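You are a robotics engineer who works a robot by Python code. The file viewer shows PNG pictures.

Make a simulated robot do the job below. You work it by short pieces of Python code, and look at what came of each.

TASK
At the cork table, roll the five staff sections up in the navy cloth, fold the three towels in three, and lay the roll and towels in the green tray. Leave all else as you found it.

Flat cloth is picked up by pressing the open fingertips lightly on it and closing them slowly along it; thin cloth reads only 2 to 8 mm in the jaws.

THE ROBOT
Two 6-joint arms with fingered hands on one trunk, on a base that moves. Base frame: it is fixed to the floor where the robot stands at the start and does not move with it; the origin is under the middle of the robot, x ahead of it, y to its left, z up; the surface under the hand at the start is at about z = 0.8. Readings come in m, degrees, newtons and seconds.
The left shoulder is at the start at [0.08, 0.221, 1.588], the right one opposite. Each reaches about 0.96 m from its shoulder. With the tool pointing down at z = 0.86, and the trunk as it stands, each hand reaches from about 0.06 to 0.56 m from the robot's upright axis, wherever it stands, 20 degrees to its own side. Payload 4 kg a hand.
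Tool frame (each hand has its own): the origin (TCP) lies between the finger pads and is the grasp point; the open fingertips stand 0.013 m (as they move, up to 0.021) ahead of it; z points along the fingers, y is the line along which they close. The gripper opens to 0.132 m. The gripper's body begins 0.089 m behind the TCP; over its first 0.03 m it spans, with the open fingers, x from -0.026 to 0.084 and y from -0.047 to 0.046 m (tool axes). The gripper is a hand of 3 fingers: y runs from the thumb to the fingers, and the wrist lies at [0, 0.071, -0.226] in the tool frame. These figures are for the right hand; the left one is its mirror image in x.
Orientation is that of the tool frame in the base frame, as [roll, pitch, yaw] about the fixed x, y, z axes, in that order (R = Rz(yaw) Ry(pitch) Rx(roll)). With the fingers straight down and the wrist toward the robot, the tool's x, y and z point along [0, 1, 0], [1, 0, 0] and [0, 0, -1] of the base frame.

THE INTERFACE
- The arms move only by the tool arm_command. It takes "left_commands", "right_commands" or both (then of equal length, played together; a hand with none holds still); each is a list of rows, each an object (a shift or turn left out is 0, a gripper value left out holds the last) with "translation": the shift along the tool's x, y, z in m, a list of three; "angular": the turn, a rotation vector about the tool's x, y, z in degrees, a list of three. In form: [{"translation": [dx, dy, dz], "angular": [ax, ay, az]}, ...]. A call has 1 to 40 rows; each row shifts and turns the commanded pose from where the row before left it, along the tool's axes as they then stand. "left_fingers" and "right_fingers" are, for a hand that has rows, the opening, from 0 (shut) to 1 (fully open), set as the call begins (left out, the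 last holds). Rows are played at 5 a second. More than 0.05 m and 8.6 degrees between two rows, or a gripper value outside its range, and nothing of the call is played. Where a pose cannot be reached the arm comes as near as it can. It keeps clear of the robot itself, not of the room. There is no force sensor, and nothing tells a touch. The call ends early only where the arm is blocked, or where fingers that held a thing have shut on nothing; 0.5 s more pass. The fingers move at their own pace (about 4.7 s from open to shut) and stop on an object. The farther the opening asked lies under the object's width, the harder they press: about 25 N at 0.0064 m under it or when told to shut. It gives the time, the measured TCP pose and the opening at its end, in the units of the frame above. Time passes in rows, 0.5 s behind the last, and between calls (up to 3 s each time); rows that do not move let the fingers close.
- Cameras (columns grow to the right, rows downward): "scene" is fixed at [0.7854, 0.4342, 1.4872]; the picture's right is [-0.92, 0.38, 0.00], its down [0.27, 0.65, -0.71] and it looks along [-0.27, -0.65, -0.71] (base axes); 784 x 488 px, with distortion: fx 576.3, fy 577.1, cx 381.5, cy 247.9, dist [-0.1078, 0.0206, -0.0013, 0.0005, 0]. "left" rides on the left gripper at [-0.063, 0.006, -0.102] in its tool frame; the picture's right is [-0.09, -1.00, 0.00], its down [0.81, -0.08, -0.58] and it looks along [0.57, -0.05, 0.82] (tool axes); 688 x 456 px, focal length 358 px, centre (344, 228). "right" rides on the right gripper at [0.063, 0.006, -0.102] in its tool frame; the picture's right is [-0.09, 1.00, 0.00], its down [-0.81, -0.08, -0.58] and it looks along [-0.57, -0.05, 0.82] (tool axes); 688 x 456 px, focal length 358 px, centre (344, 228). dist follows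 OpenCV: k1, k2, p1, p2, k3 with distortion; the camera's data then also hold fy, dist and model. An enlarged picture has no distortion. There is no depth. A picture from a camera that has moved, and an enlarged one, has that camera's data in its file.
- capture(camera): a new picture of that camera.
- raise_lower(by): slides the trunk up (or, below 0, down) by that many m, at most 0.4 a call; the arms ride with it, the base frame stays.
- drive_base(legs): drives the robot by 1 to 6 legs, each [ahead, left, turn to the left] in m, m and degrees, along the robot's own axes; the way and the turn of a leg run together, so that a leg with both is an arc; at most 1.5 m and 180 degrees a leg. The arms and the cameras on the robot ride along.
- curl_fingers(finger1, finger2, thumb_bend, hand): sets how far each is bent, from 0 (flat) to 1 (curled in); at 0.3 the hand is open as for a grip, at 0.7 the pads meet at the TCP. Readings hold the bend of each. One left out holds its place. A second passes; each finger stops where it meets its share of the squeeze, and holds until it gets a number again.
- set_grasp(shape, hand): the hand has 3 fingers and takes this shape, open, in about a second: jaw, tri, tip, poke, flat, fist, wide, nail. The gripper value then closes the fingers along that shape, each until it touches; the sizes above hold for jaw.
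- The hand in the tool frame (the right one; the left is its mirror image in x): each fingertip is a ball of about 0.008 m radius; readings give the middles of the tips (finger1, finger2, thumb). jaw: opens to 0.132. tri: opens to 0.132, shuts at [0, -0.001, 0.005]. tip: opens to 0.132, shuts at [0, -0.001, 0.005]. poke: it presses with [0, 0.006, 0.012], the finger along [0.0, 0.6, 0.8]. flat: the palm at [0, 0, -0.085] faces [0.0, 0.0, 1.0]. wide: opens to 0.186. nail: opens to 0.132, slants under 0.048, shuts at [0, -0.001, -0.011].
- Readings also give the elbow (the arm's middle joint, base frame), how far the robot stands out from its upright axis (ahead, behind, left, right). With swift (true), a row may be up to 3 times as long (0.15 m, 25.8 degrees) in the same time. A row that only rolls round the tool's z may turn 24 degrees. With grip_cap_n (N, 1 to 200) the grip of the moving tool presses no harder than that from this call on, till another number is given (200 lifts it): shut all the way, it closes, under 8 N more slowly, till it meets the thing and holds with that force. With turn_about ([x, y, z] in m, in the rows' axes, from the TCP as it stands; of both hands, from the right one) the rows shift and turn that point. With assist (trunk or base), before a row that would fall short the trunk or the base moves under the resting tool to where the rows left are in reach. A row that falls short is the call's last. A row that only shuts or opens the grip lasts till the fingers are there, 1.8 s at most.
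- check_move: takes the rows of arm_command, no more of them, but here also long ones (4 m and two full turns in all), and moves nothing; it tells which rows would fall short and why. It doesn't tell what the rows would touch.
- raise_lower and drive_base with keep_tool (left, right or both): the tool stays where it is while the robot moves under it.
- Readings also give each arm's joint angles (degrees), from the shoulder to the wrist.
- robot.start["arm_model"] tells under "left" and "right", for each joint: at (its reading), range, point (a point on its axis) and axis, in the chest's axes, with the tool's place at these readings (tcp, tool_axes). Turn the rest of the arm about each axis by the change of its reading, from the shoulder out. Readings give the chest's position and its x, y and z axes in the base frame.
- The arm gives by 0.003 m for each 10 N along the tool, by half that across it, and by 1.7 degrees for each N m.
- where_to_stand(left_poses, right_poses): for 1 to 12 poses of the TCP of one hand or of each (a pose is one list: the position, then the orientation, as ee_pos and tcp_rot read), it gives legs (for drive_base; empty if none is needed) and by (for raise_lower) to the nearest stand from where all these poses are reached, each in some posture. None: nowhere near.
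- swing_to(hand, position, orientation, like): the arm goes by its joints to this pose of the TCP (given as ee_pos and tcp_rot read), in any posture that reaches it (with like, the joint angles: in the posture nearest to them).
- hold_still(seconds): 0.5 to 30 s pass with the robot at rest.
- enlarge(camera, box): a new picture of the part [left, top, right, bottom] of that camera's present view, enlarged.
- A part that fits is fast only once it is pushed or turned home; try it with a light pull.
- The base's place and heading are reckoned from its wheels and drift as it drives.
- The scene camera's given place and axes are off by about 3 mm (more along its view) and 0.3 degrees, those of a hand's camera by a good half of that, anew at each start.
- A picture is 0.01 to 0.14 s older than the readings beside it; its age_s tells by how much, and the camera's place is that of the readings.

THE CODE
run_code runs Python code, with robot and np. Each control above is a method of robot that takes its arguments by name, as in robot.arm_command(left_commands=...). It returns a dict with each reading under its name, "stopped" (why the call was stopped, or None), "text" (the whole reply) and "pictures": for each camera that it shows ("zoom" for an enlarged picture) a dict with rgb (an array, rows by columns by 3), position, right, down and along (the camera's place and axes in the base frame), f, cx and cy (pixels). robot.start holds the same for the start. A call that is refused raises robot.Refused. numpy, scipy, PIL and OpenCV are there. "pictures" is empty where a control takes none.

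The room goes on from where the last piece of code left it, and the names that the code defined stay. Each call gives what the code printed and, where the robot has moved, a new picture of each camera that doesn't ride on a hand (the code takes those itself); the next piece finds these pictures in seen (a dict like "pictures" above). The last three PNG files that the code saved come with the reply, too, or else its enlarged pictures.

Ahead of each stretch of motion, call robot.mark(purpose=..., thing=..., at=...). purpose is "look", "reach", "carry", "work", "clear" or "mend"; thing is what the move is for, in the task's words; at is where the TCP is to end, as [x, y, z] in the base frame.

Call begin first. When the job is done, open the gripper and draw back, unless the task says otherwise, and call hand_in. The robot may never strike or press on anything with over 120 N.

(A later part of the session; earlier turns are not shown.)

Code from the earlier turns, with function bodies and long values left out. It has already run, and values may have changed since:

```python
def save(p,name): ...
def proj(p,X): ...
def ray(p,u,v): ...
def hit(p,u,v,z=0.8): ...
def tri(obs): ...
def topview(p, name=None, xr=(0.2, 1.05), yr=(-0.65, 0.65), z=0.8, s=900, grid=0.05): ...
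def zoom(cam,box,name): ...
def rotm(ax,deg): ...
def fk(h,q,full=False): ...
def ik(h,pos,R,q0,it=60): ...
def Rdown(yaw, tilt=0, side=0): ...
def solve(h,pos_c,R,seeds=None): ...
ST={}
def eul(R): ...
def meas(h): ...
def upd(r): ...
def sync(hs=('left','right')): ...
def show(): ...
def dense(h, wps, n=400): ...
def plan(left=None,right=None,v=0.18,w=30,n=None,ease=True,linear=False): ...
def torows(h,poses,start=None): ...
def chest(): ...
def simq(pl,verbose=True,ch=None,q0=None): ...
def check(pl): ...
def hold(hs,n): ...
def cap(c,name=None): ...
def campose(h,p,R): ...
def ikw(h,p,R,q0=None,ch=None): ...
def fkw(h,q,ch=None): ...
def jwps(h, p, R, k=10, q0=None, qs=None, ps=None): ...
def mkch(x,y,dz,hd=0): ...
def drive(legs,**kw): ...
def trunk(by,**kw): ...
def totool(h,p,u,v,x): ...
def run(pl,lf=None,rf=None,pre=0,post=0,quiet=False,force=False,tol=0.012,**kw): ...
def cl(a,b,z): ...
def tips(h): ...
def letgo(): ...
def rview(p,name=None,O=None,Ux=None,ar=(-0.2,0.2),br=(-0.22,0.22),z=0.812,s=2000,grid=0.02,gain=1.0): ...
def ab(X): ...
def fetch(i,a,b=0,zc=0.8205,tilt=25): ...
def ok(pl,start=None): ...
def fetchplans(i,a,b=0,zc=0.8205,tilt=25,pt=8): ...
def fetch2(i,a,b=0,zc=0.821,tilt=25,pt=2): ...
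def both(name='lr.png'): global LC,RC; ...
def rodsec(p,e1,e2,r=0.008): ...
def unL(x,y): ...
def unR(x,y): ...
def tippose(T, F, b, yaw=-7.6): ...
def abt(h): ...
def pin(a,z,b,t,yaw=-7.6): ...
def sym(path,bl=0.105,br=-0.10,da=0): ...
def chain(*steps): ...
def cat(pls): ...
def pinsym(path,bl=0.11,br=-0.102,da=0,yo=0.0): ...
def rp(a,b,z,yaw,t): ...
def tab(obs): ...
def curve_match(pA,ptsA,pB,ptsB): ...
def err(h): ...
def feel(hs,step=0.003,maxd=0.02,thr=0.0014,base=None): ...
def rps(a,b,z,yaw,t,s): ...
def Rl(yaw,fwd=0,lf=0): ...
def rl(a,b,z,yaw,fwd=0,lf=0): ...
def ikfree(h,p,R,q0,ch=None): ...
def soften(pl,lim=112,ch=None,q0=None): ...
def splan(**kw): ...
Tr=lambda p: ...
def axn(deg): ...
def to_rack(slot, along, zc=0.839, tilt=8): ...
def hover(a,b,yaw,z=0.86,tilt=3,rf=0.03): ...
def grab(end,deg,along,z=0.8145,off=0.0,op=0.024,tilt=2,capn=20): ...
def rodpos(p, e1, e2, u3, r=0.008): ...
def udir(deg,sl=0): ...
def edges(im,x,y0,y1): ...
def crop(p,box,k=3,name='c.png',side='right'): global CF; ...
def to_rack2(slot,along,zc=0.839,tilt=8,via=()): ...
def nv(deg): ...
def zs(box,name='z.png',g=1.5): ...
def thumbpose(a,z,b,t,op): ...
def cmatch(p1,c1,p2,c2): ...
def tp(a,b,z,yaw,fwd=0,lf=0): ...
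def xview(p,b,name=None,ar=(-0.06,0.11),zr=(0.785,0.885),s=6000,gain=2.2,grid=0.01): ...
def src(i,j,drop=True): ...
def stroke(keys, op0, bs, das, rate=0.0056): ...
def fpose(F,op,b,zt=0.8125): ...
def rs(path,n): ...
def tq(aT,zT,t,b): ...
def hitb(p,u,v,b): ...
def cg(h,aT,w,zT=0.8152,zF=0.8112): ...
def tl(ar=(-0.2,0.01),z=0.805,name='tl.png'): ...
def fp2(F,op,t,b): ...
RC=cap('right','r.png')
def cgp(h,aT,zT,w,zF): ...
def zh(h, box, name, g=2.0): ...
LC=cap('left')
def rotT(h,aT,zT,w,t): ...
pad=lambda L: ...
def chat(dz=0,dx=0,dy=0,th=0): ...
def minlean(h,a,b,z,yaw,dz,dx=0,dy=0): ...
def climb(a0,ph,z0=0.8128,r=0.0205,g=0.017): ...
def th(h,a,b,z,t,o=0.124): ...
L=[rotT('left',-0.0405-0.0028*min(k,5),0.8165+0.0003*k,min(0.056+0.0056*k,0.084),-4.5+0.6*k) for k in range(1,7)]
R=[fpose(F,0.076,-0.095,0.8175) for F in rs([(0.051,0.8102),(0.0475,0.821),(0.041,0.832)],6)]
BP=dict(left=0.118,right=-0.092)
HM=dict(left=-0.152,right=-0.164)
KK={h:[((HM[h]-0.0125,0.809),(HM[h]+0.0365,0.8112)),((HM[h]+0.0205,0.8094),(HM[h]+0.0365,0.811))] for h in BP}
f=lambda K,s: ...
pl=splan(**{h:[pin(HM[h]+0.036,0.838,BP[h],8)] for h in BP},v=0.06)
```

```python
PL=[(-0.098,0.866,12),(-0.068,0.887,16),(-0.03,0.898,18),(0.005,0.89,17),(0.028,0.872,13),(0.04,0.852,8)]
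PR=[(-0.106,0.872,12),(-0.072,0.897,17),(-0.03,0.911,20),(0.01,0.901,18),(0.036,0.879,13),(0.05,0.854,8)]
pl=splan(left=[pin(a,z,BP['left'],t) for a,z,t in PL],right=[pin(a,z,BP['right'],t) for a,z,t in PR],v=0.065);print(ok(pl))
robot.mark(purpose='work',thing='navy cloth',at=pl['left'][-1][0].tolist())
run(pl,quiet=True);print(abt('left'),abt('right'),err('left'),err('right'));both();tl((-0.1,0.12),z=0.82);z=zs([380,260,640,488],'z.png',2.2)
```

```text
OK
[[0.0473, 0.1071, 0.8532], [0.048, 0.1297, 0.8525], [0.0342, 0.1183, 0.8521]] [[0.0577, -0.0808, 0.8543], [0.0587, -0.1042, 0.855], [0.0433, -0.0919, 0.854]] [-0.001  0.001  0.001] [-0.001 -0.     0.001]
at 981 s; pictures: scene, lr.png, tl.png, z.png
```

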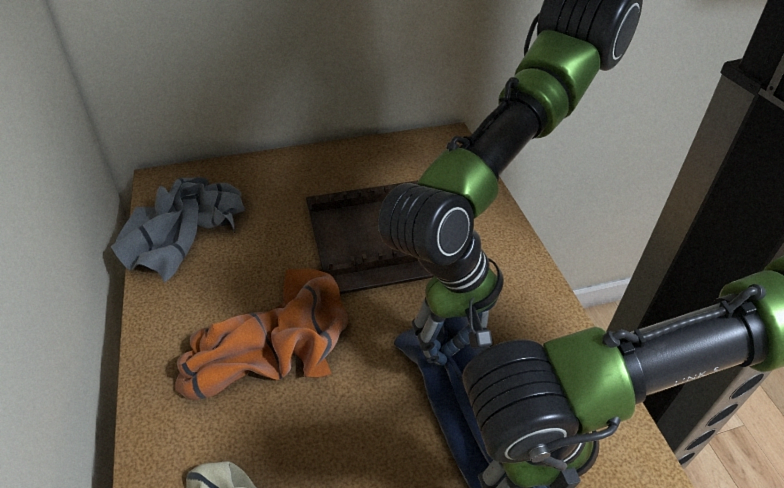

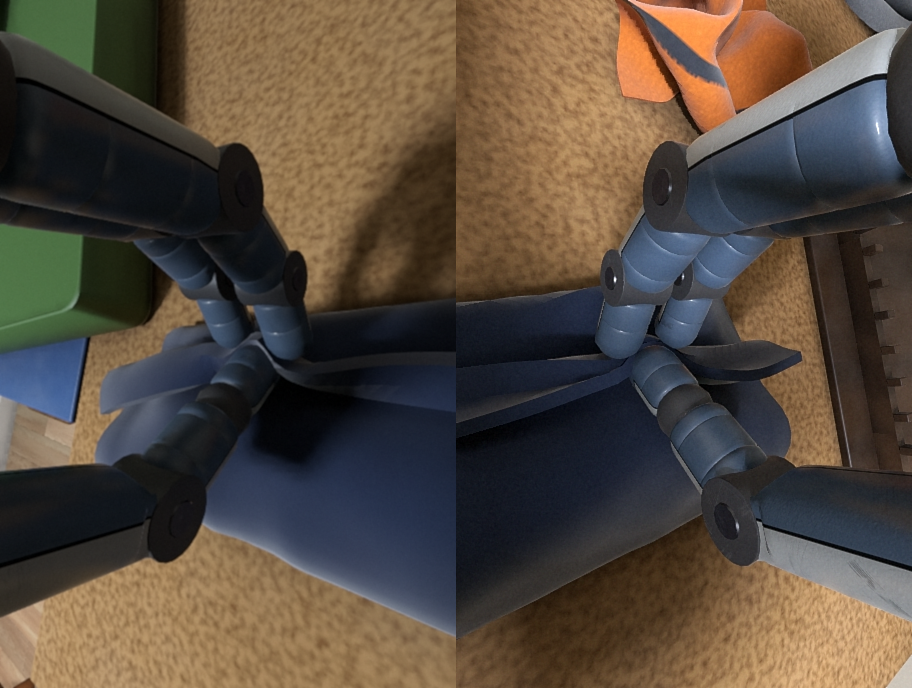

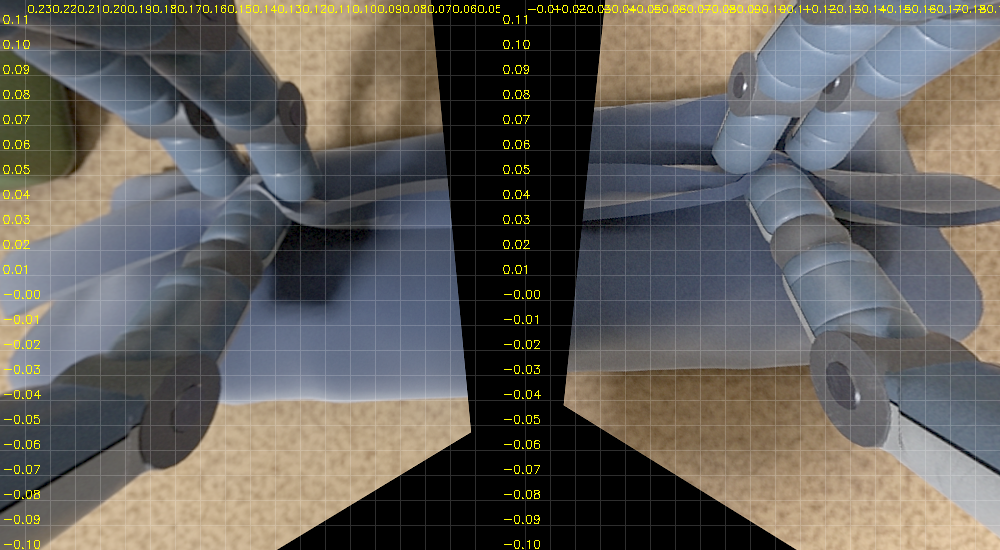

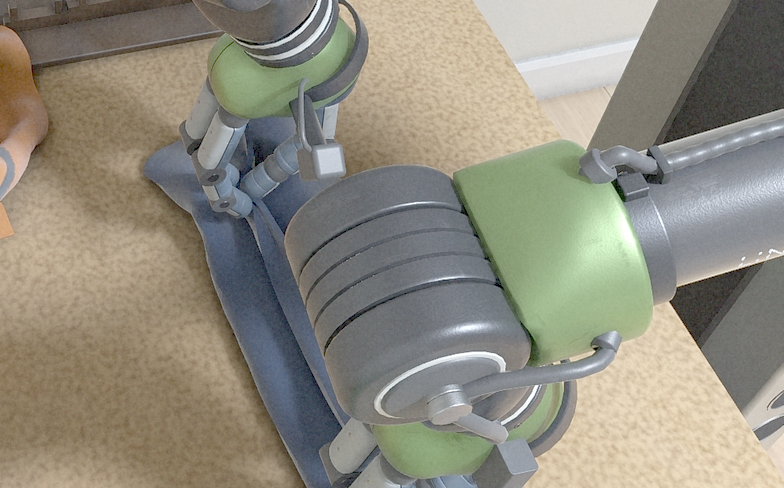

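```python
robot.mark(purpose='work',thing='navy cloth',at=cl(0.01,-0.092,0.835).tolist())
z0=0.838
pl=plan(left=[pin(0.036,0.85,BP['left'],7)],right=[pin(0.048,z0,BP['right'],2)],n=3);run(pl,quiet=True);print(abt('right'),err('right'))
b0=err('right')[2]
for k in range(4):
    z0-=0.003;run({'right':[pin(0.048,z0,BP['right'],1)]},quiet=True,force=True);print(round(z0,4),abt('right'),round(err('right')[2]*1000,1))
    if err('right')[2]>0.0022: break
both();tl((-0.1,0.12),z=0.82)
```

```text
[[0.0559, -0.0807, 0.8388], [0.057, -0.1041, 0.8393], [0.0416, -0.0919, 0.84]] [-0.    -0.     0.002]
0.835 [[0.0561, -0.0811, 0.8354], [0.0572, -0.1045, 0.836], [0.0419, -0.0922, 0.8369]] 1.8
0.832 [[0.0559, -0.0807, 0.8335], [0.0569, -0.1041, 0.834], [0.0416, -0.0919, 0.835]] 2.9
at 983 s; pictures: scene, lr.png, tl.png
```

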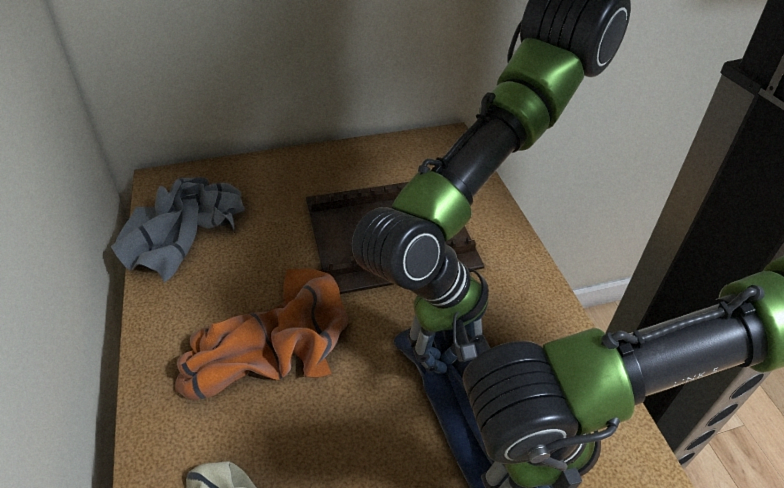

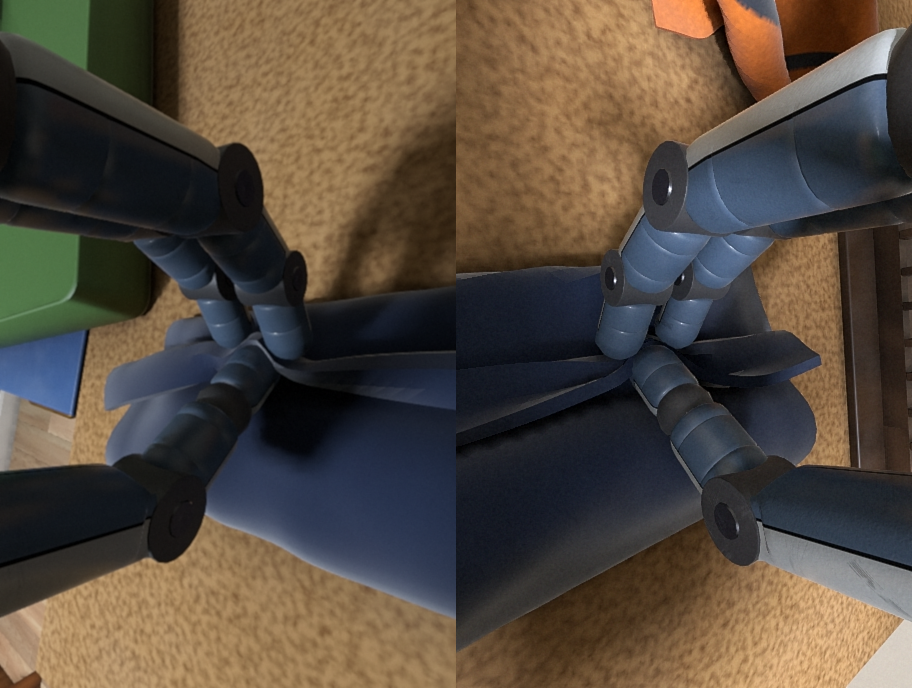

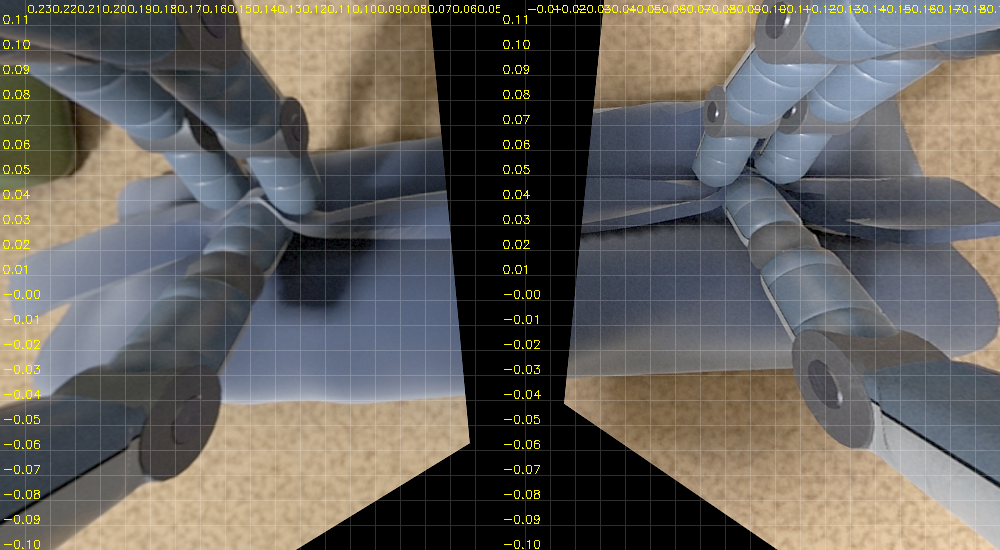

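```python
pl=plan(left=[pin(0.03,0.851,BP['left'],7),pin(0.014,0.855,BP['left'],8)],right=[pin(0.04,0.8305,BP['right'],1),pin(0.008,0.832,BP['right'],2)],n=7);print(ok(pl))
run(pl,quiet=True);print(abt('right'),err('right'));both();tl((-0.1,0.12),z=0.818);z=zs([380,260,640,488],'z.png',2.2)
```

```text
OK
[[0.0174, -0.08, 0.8348], [0.0184, -0.1034, 0.8353], [0.0041, -0.0913, 0.8368]] [0.001 0.    0.004]
at 985 s; pictures: scene, lr.png, tl.png, z.png
```

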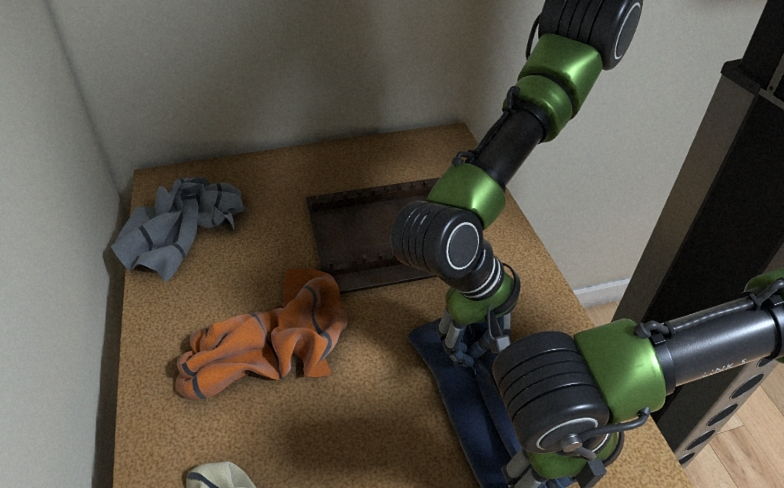

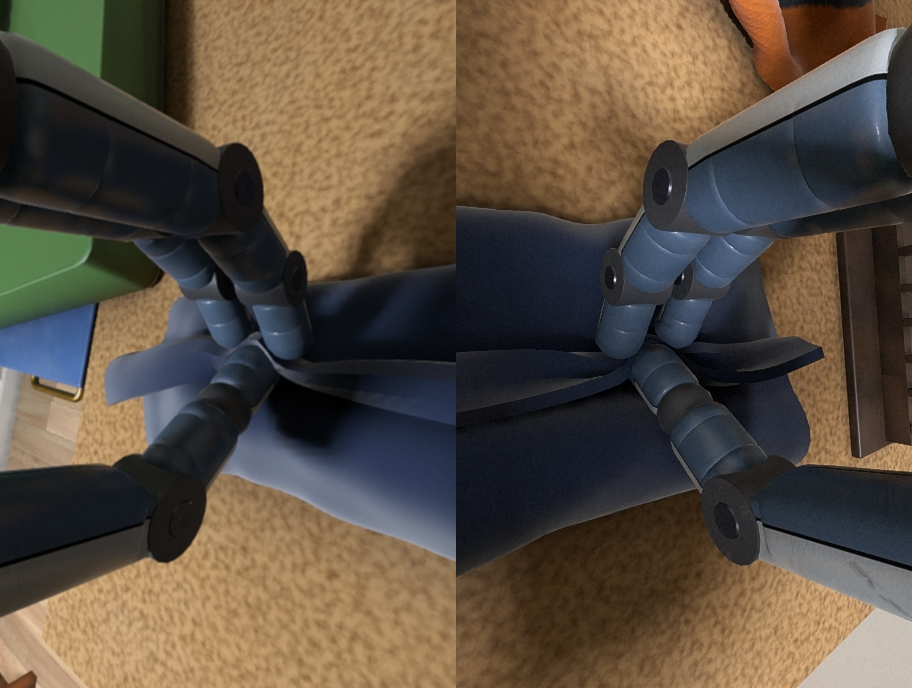

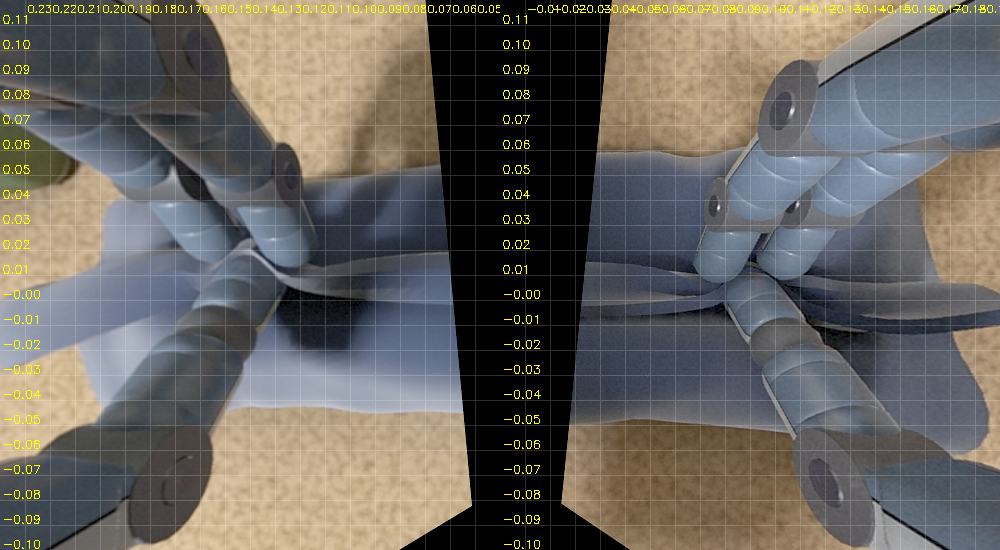

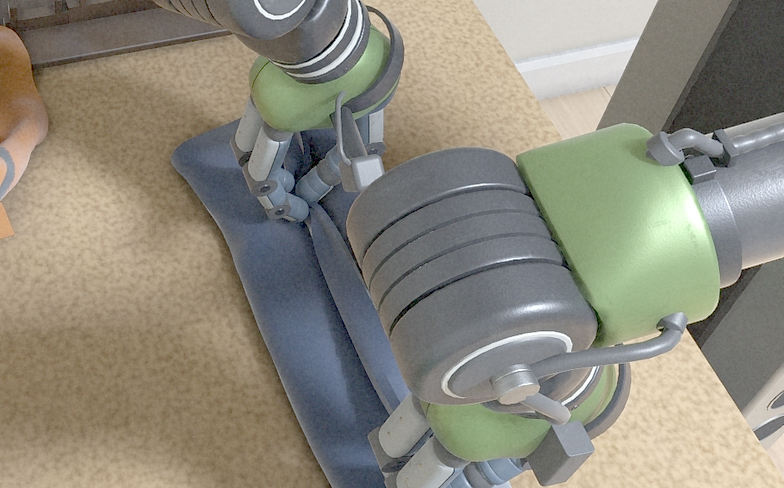

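```python
pl=plan(left=[pin(0.02,0.864,BP['left'],9),pin(0.032,0.858,BP['left'],8),pin(0.038,0.843,BP['left'],5)],right=[pin(0.008,0.858,BP['right'],7),pin(0.021,0.858,BP['right'],7),pin(0.027,0.843,BP['right'],5)],n=8);print(ok(pl))
run(pl,quiet=True);print(abt('left'),abt('right'),err('left'),err('right'));both('a.png');tl((-0.1,0.12),z=0.818,name='t0.png')
T0=dict(left=(0.029,0.842),right=(0.018,0.842));T1=dict(left=(0.060,0.826),right=(0.052,0.837));pl={}
for h in BP:
    rows=[]
    for k in range(1,12):
        o=min(0.0056*k,0.05);s=np.clip((k-3)/8,0,1);e=s*s*(3-2*s);e2=np.clip((s-0.45)/0.55,0,1)
        rows.append(rotT(h,T0[h][0]+(T1[h][0]-T0[h][0])*e,T0[h][1]-0.003*min(1,k/4)+(T1[h][1]-T0[h][1]+0.003)*e2,o,5+3*min(1,k/7)))
    pl[h]=rows
pl=soften(pl);print(ok(pl))
run(pl,lf=0.05,rf=0.05,quiet=True);print(abt('left'),abt('right'),err('left'),err('right'));both();tl((-0.1,0.12),z=0.82)
```

```text
OK
[[0.045, 0.1062, 0.844], [0.0457, 0.1289, 0.8432], [0.0318, 0.1174, 0.8436]] [[0.0345, -0.0808, 0.8431], [0.0355, -0.1042, 0.8437], [0.0211, -0.092, 0.8443]] [-0.001 -0.     0.001] [-0.001 -0.     0.001]
OK
[[0.125, 0.1059, 0.8361], [0.1244, 0.1305, 0.8358], [0.0589, 0.1173, 0.8281]] [[0.1171, -0.0807, 0.8466], [0.1178, -0.1056, 0.8465], [0.0501, -0.0919, 0.8375]] [-0.001 -0.     0.001] [-0.001 -0.001  0.001]
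at 990 s; pictures: scene, t0.png, lr.png, tl.png
```

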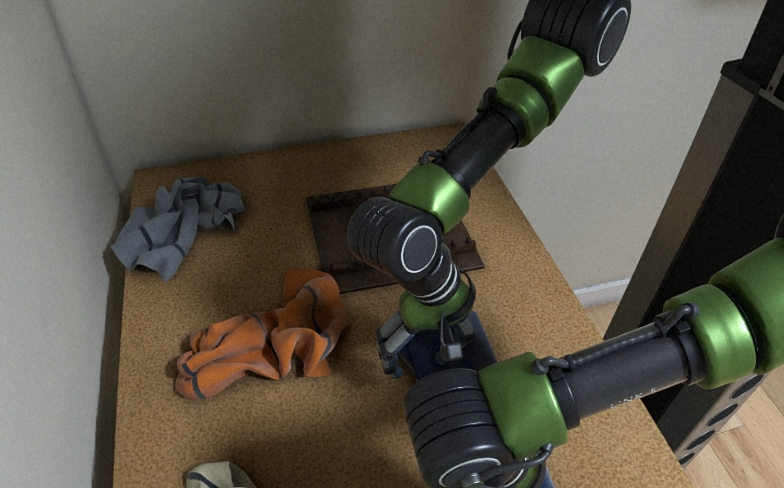

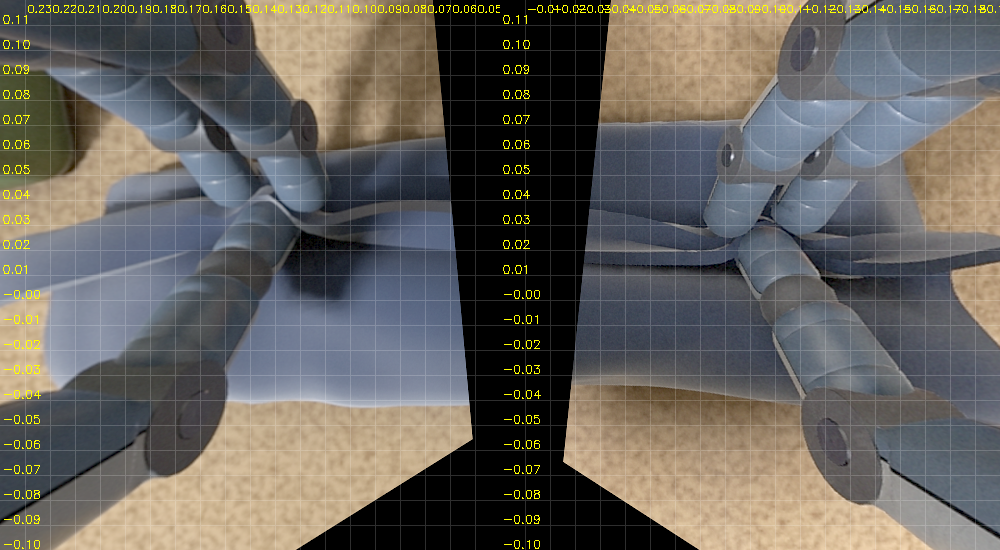

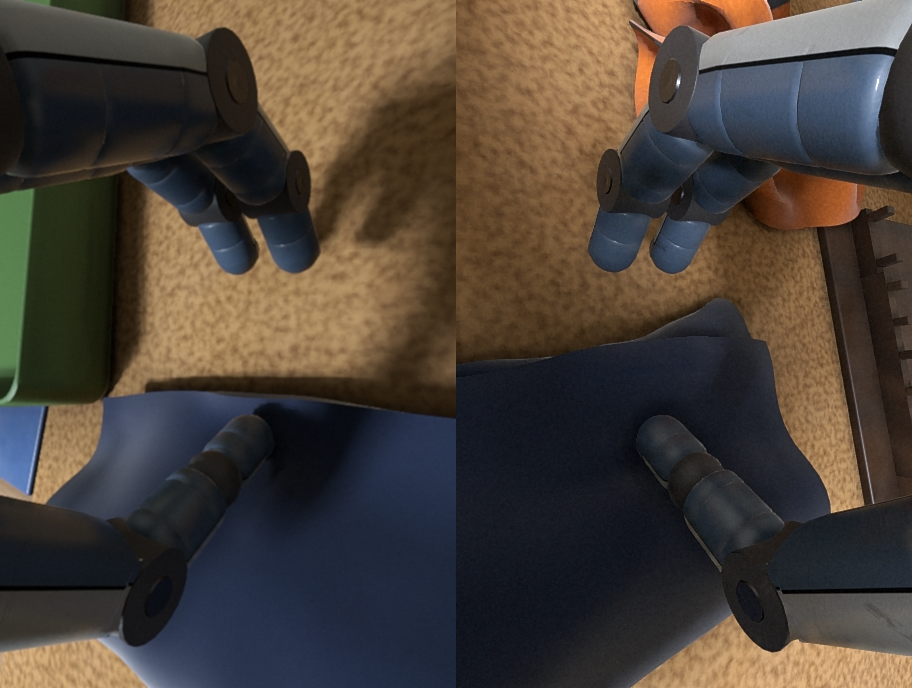

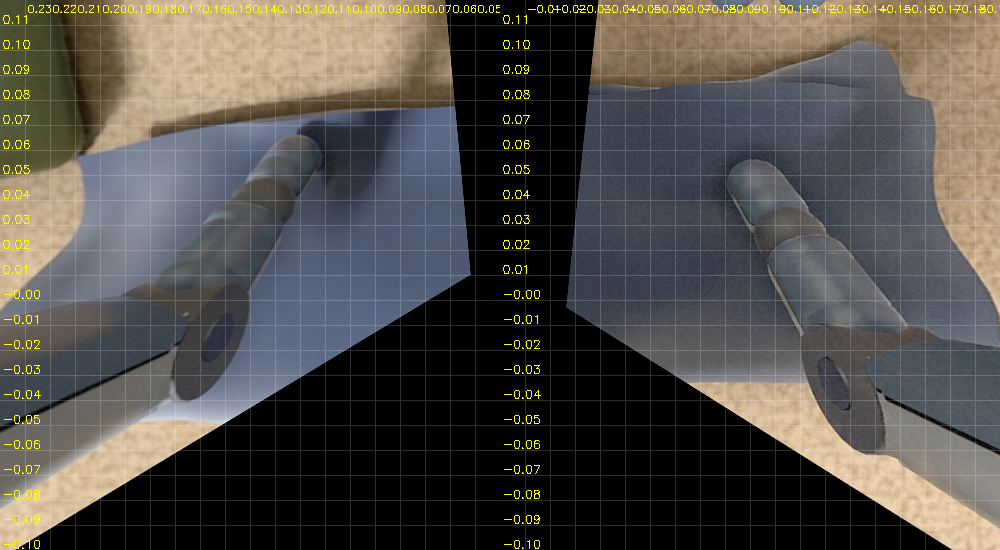

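```python
pl={};BP=dict(left=0.116,right=-0.09)
TE=dict(left=-0.058,right=-0.046)
for h in BP:
    T=ab(tips(h)[2]);rows=[];N=15
    for k in range(1,N+1):
        o=min(0.05+0.0056*k,0.131)
        up=min(1,k/5);up=up*up*(3-2*up);s=np.clip((k-3)/(N-3),0,1);e=s*s*(3-2*s)
        rows.append(rotT(h,T[0]+(TE[h]-T[0])*e,T[2]+(0.862-T[2])*up-0.008*np.clip((k-12)/3,0,1),o,8+2*up-4*np.clip((k-10)/5,0,1)))
    pl[h]=rows
pl=soften(pl);print(ok(pl))
robot.mark(purpose='reach',thing='roll',at=pl['left'][-1][0].tolist())
run(pl,lf=0.131,rf=0.131,quiet=True);print(ST['left_width'],ST['right_width'],abt('left'),abt('right'));both();tl((-0.1,0.12),z=0.818);z=zs([380,260,640,488],'z.png',2.2)
```

```text
OK
0.1303 0.1313 [[0.086, 0.1039, 0.8697], [0.0861, 0.1276, 0.8702], [-0.0612, 0.1167, 0.8554]] [[0.1001, -0.0787, 0.8695], [0.1001, -0.1034, 0.8702], [-0.0485, -0.0899, 0.8564]]
at 994 s; pictures: scene, lr.png, tl.png, z.png
```

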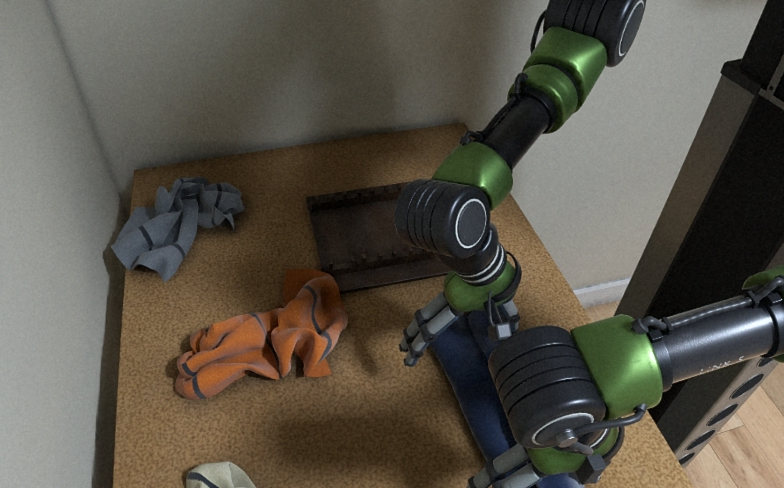

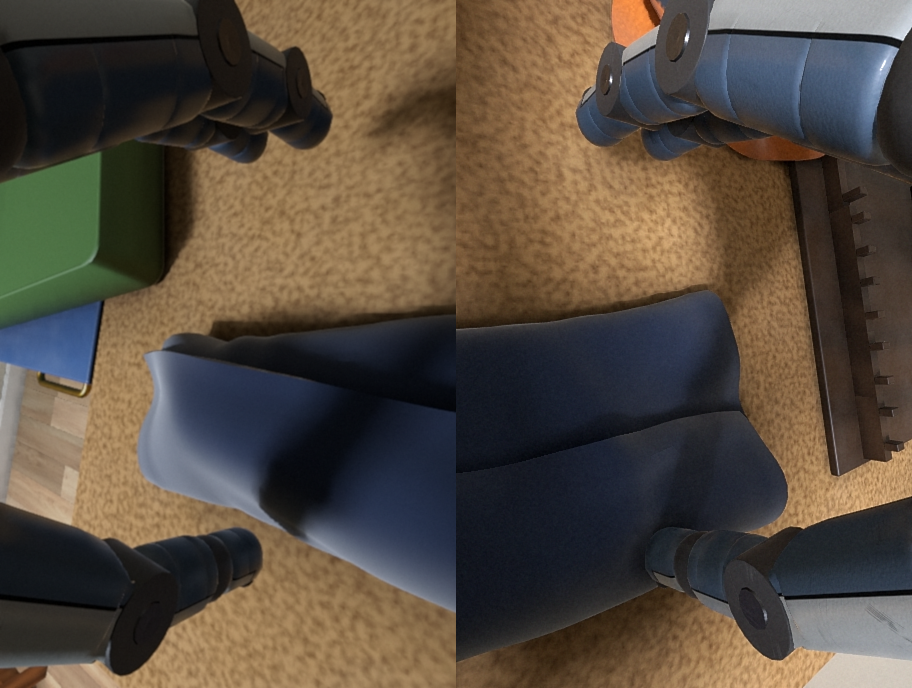

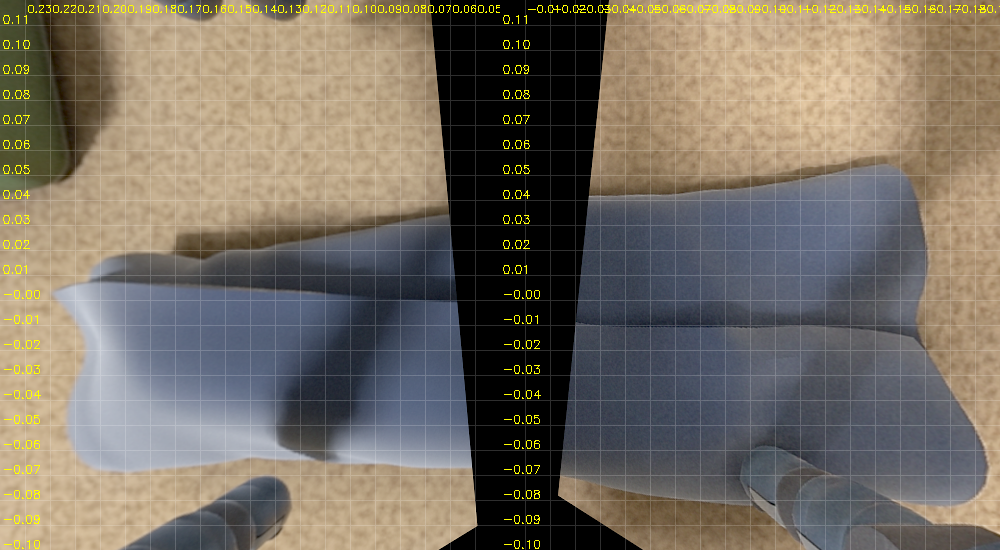

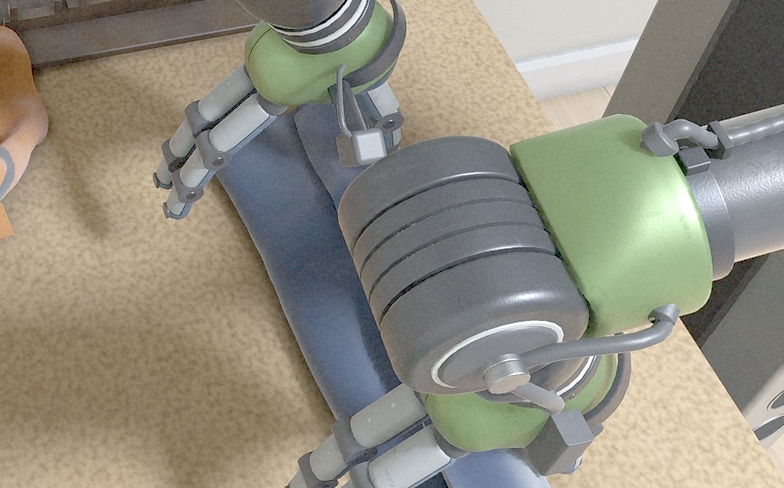

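```python
import time, inspect
show()
both('a.png')
zs([230,150,640,400],'b.png',1.5) if False else None
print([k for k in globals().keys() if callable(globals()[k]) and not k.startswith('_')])
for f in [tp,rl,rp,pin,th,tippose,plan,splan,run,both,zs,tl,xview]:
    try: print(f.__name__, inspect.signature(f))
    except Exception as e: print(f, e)
```

```text
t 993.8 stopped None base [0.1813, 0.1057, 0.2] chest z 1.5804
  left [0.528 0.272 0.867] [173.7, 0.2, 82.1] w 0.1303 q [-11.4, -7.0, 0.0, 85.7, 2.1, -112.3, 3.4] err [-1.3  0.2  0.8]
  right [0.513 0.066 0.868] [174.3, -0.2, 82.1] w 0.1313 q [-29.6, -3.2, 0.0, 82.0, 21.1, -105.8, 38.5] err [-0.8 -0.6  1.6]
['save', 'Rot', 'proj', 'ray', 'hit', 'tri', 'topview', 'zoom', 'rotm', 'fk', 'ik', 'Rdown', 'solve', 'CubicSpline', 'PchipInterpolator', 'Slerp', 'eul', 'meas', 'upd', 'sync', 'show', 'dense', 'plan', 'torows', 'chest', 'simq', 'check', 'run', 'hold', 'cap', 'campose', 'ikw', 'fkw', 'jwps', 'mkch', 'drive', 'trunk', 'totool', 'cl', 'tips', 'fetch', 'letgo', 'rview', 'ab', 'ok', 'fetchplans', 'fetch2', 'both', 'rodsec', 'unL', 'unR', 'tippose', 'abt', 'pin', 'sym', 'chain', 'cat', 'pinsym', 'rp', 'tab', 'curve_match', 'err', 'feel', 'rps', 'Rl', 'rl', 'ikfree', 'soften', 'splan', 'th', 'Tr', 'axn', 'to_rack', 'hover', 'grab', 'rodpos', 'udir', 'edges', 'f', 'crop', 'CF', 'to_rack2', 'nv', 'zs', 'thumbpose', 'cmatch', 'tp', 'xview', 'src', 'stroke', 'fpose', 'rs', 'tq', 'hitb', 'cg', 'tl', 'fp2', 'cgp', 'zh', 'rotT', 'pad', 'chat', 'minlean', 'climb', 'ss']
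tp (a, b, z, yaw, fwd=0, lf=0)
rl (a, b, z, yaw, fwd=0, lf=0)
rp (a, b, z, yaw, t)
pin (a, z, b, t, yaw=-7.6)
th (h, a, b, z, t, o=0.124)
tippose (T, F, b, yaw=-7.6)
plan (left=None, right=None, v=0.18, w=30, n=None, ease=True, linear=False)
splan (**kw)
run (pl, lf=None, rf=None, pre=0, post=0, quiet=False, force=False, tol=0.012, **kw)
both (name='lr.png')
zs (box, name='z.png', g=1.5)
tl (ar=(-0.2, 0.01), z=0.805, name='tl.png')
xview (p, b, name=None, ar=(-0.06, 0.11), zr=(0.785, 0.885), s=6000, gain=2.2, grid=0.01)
at 994 s; pictures: a.png
```

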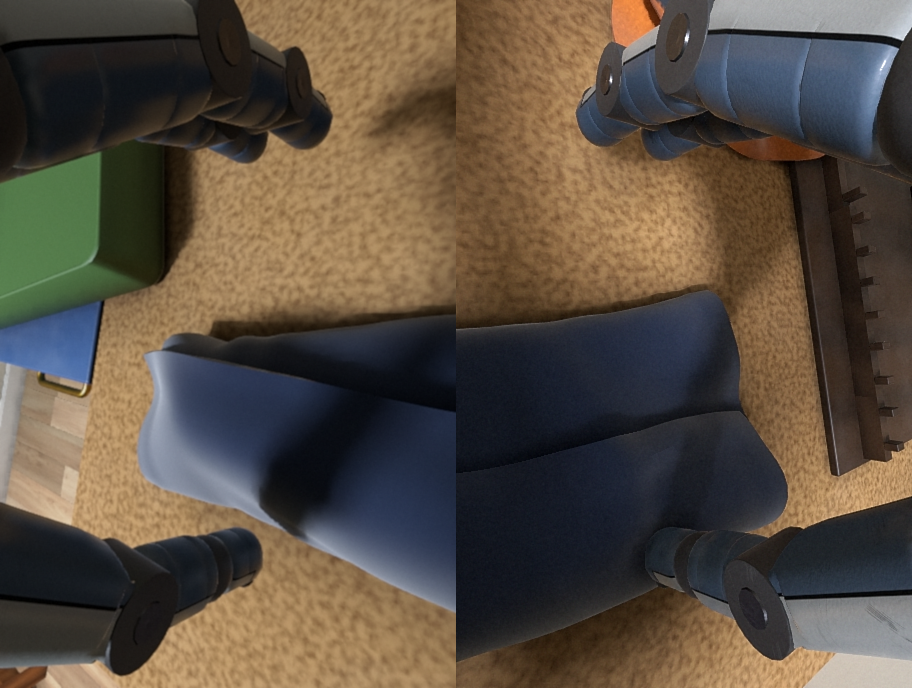

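```python
S=cap('scene')
from PIL import Image
Image.fromarray(S['rgb']).resize((1568,976),Image.LANCZOS).save('s.png')
import linecache
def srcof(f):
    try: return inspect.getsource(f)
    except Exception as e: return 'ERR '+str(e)
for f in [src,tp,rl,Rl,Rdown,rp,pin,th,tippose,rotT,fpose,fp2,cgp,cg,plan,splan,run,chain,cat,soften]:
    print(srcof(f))
```

```text
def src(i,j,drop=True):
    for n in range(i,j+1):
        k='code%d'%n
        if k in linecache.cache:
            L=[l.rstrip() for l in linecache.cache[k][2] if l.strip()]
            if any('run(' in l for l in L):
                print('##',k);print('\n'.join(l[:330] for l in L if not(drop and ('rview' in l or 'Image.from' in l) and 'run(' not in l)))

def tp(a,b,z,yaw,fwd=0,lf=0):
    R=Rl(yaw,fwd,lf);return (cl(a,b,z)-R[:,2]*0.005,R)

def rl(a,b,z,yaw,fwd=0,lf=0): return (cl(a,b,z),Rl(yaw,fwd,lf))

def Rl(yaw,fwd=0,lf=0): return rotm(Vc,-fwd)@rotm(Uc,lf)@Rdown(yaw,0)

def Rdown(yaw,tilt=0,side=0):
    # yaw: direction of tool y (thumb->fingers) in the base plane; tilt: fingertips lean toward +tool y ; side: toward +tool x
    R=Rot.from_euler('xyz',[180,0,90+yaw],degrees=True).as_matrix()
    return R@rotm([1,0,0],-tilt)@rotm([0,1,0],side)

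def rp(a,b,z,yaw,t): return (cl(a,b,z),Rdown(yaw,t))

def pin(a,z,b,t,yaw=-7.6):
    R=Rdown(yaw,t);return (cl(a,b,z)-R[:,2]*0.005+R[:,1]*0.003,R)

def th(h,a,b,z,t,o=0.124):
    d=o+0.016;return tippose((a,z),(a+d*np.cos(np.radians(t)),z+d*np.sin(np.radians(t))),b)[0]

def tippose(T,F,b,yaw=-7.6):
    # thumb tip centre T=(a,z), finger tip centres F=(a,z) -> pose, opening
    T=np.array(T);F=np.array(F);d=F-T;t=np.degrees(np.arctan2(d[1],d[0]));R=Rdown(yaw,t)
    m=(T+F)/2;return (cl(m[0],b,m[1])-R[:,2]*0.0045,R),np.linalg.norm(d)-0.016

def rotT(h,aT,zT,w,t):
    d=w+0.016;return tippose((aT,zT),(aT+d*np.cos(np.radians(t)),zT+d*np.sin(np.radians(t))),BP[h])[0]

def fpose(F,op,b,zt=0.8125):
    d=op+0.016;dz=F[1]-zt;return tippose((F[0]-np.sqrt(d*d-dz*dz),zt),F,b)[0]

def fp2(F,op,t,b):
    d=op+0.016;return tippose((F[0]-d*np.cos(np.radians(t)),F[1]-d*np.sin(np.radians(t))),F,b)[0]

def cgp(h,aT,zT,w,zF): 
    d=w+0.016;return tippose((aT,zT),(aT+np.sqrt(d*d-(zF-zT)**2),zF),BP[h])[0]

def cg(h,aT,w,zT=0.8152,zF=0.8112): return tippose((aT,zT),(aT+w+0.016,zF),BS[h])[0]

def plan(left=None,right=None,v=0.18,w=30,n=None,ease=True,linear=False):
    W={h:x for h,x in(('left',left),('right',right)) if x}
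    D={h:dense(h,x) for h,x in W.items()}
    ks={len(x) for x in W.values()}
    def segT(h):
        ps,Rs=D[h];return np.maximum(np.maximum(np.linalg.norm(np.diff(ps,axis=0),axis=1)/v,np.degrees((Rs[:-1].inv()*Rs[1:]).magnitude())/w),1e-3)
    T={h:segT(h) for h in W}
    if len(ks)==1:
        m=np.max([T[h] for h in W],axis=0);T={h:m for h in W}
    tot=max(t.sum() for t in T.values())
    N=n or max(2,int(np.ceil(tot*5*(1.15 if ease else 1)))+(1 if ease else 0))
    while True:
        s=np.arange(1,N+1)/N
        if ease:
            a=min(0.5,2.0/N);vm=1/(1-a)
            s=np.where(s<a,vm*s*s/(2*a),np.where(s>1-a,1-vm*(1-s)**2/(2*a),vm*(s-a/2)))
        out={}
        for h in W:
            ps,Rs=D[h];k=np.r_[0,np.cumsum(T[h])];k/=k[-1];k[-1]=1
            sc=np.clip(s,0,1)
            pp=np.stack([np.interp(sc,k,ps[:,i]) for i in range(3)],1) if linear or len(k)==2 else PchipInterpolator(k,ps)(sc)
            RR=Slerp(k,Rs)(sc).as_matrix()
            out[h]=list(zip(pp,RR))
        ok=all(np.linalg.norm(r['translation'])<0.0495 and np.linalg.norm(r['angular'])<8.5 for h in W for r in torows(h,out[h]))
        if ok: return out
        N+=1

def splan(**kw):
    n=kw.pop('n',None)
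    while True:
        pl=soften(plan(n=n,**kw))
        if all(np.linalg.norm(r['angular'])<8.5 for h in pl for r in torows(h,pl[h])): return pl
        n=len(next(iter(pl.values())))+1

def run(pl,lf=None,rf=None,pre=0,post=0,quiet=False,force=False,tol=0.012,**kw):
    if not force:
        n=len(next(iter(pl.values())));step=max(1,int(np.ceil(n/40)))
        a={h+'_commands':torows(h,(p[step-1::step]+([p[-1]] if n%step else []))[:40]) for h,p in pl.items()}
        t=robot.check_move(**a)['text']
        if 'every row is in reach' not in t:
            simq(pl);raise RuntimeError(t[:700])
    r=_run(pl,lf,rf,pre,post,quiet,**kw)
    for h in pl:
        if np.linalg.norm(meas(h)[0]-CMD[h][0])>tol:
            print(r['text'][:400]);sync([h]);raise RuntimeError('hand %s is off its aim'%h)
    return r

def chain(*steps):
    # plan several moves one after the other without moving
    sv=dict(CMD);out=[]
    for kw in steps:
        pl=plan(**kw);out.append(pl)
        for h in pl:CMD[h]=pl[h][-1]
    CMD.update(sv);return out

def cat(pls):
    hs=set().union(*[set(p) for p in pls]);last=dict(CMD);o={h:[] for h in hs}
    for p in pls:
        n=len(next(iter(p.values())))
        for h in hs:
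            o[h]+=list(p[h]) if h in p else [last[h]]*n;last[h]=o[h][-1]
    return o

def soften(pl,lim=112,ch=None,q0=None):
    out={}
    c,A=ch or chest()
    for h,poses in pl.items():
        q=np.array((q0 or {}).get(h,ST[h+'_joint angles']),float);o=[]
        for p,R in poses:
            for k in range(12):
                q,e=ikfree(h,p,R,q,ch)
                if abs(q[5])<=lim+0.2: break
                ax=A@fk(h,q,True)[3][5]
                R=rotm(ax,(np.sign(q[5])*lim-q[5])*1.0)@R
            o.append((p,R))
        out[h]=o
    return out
at 994 s; pictures: s.png
```

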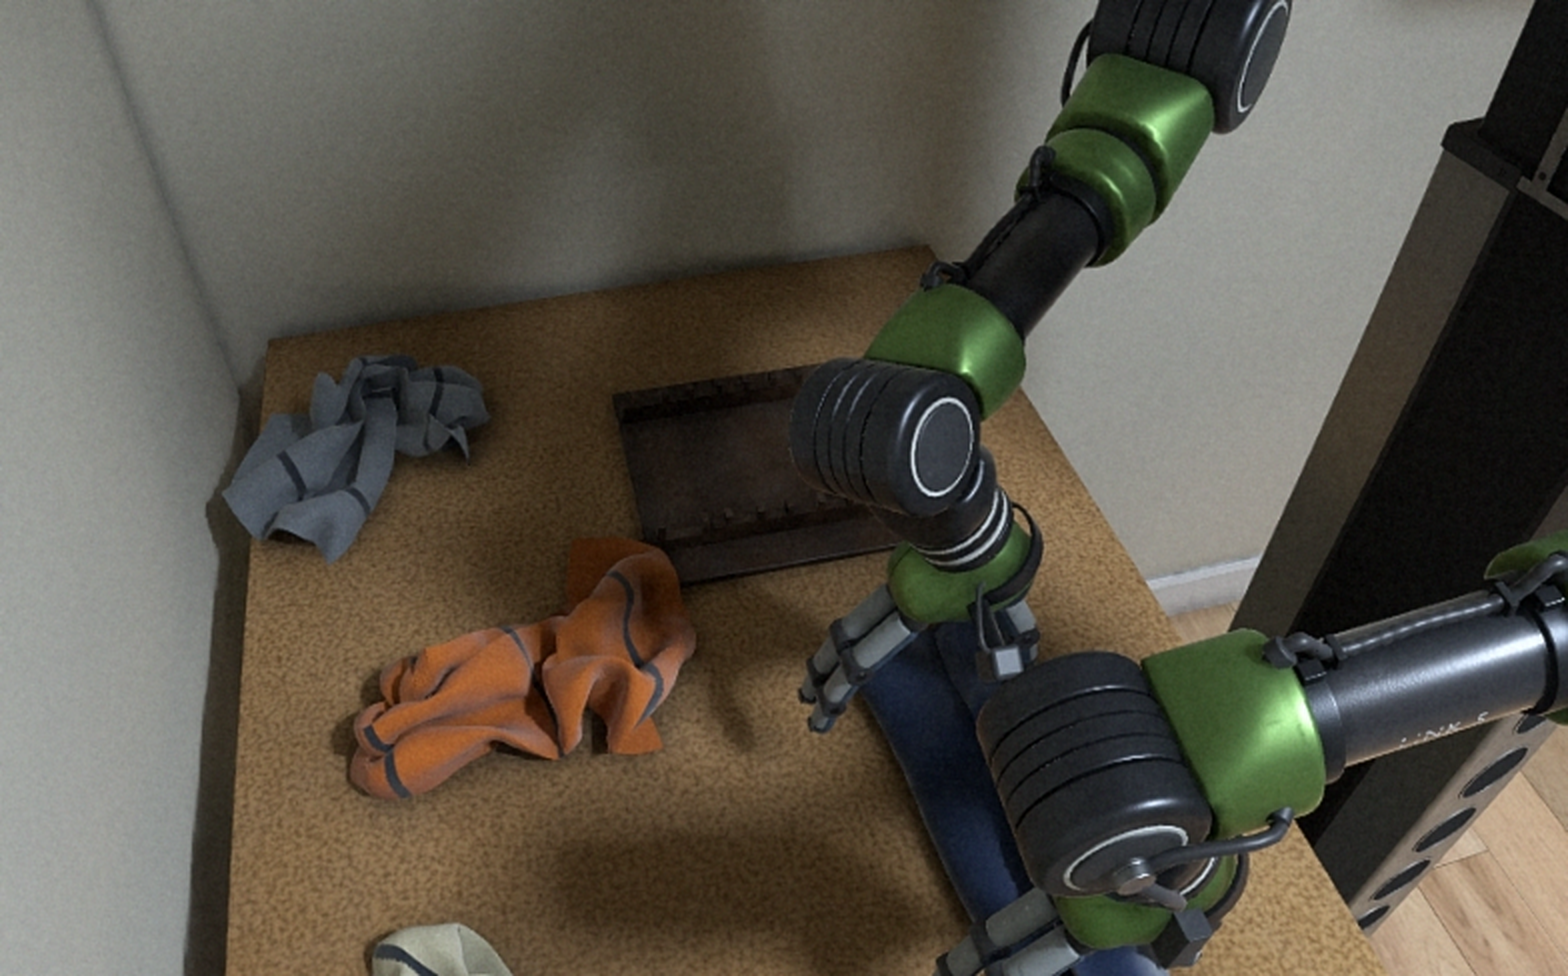

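```python
zs([400,280,620,488],'z.png',2.0)
print(abt('left'),abt('right'))
```

```text
[[0.086, 0.1039, 0.8697], [0.0861, 0.1276, 0.8702], [-0.0612, 0.1167, 0.8554]] [[0.1001, -0.0787, 0.8695], [0.1001, -0.1034, 0.8702], [-0.0485, -0.0899, 0.8564]]
at 994 s; pictures: z.png
```

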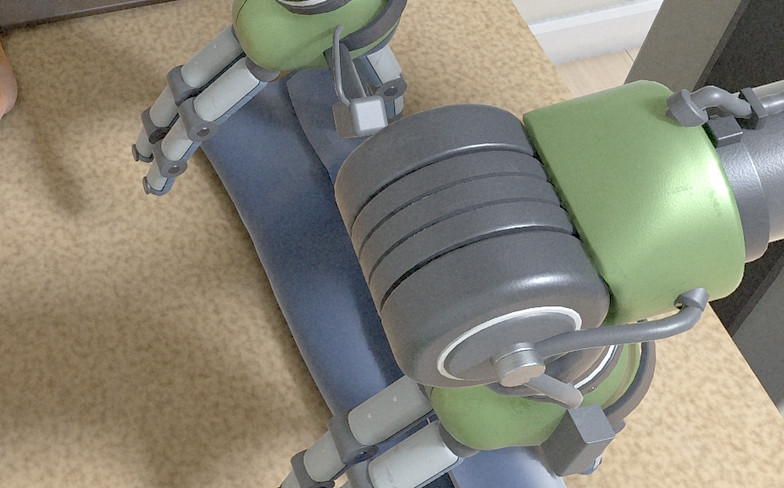

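```python
Z=zoom('scene',[400,280,620,488],'z0.png')
print(Z['rgb'].shape)
cR=[unR(*p) for p in [(456,473),(510,467),(560,458),(600,447),(640,432),(700,414),(742,412)]]
print(cmatch(Z,[(288,82),(292,103),(300,125),(316,152),(331,178)],RC,cR))
cL=[unL(*p) for p in [(145,355),(200,357),(300,378),(380,397),(456,412)]]
print(cmatch(Z,[(428,444),(440,463),(454,484)],LC,cL))
print('L corner',hitb(LC,*unL(147,353),0.21),'R corner',hitb(RC,*unR(742,412),-0.165))
print('L bulge',hitb(LC,*unL(140,460),0.21),'R bulge',hitb(RC,*unR(786,495),-0.165), 'R far',hitb(RC,*unR(718,295),-0.165))
zh('left',[100,280,456,640],'zl.png');zh('right',[456,260,830,640],'zr.png');
```

```text
(488, 784, 3)
[([-0.021, -0.182, 0.796], 0.0001), ([-0.019, -0.168, 0.791], 0.0001), ([-0.017, -0.148, 0.793], 0.0001), ([-0.015, -0.12, 0.802], 0.0001), ([-0.016, -0.097, 0.805], 0.0001)]
[([-0.001, 0.074, 0.807], 0.0), ([0.001, 0.087, 0.815], 0.0), ([0.002, 0.102, 0.825], 0.0)]
L corner [0.004 0.21  0.824] R corner [-0.015 -0.165  0.82 ]
L bulge [-0.059  0.21   0.817] R bulge [-0.056 -0.165  0.844] R far [ 0.052 -0.165  0.814]
at 994 s; pictures: z0.png, zl.png, zr.png
```

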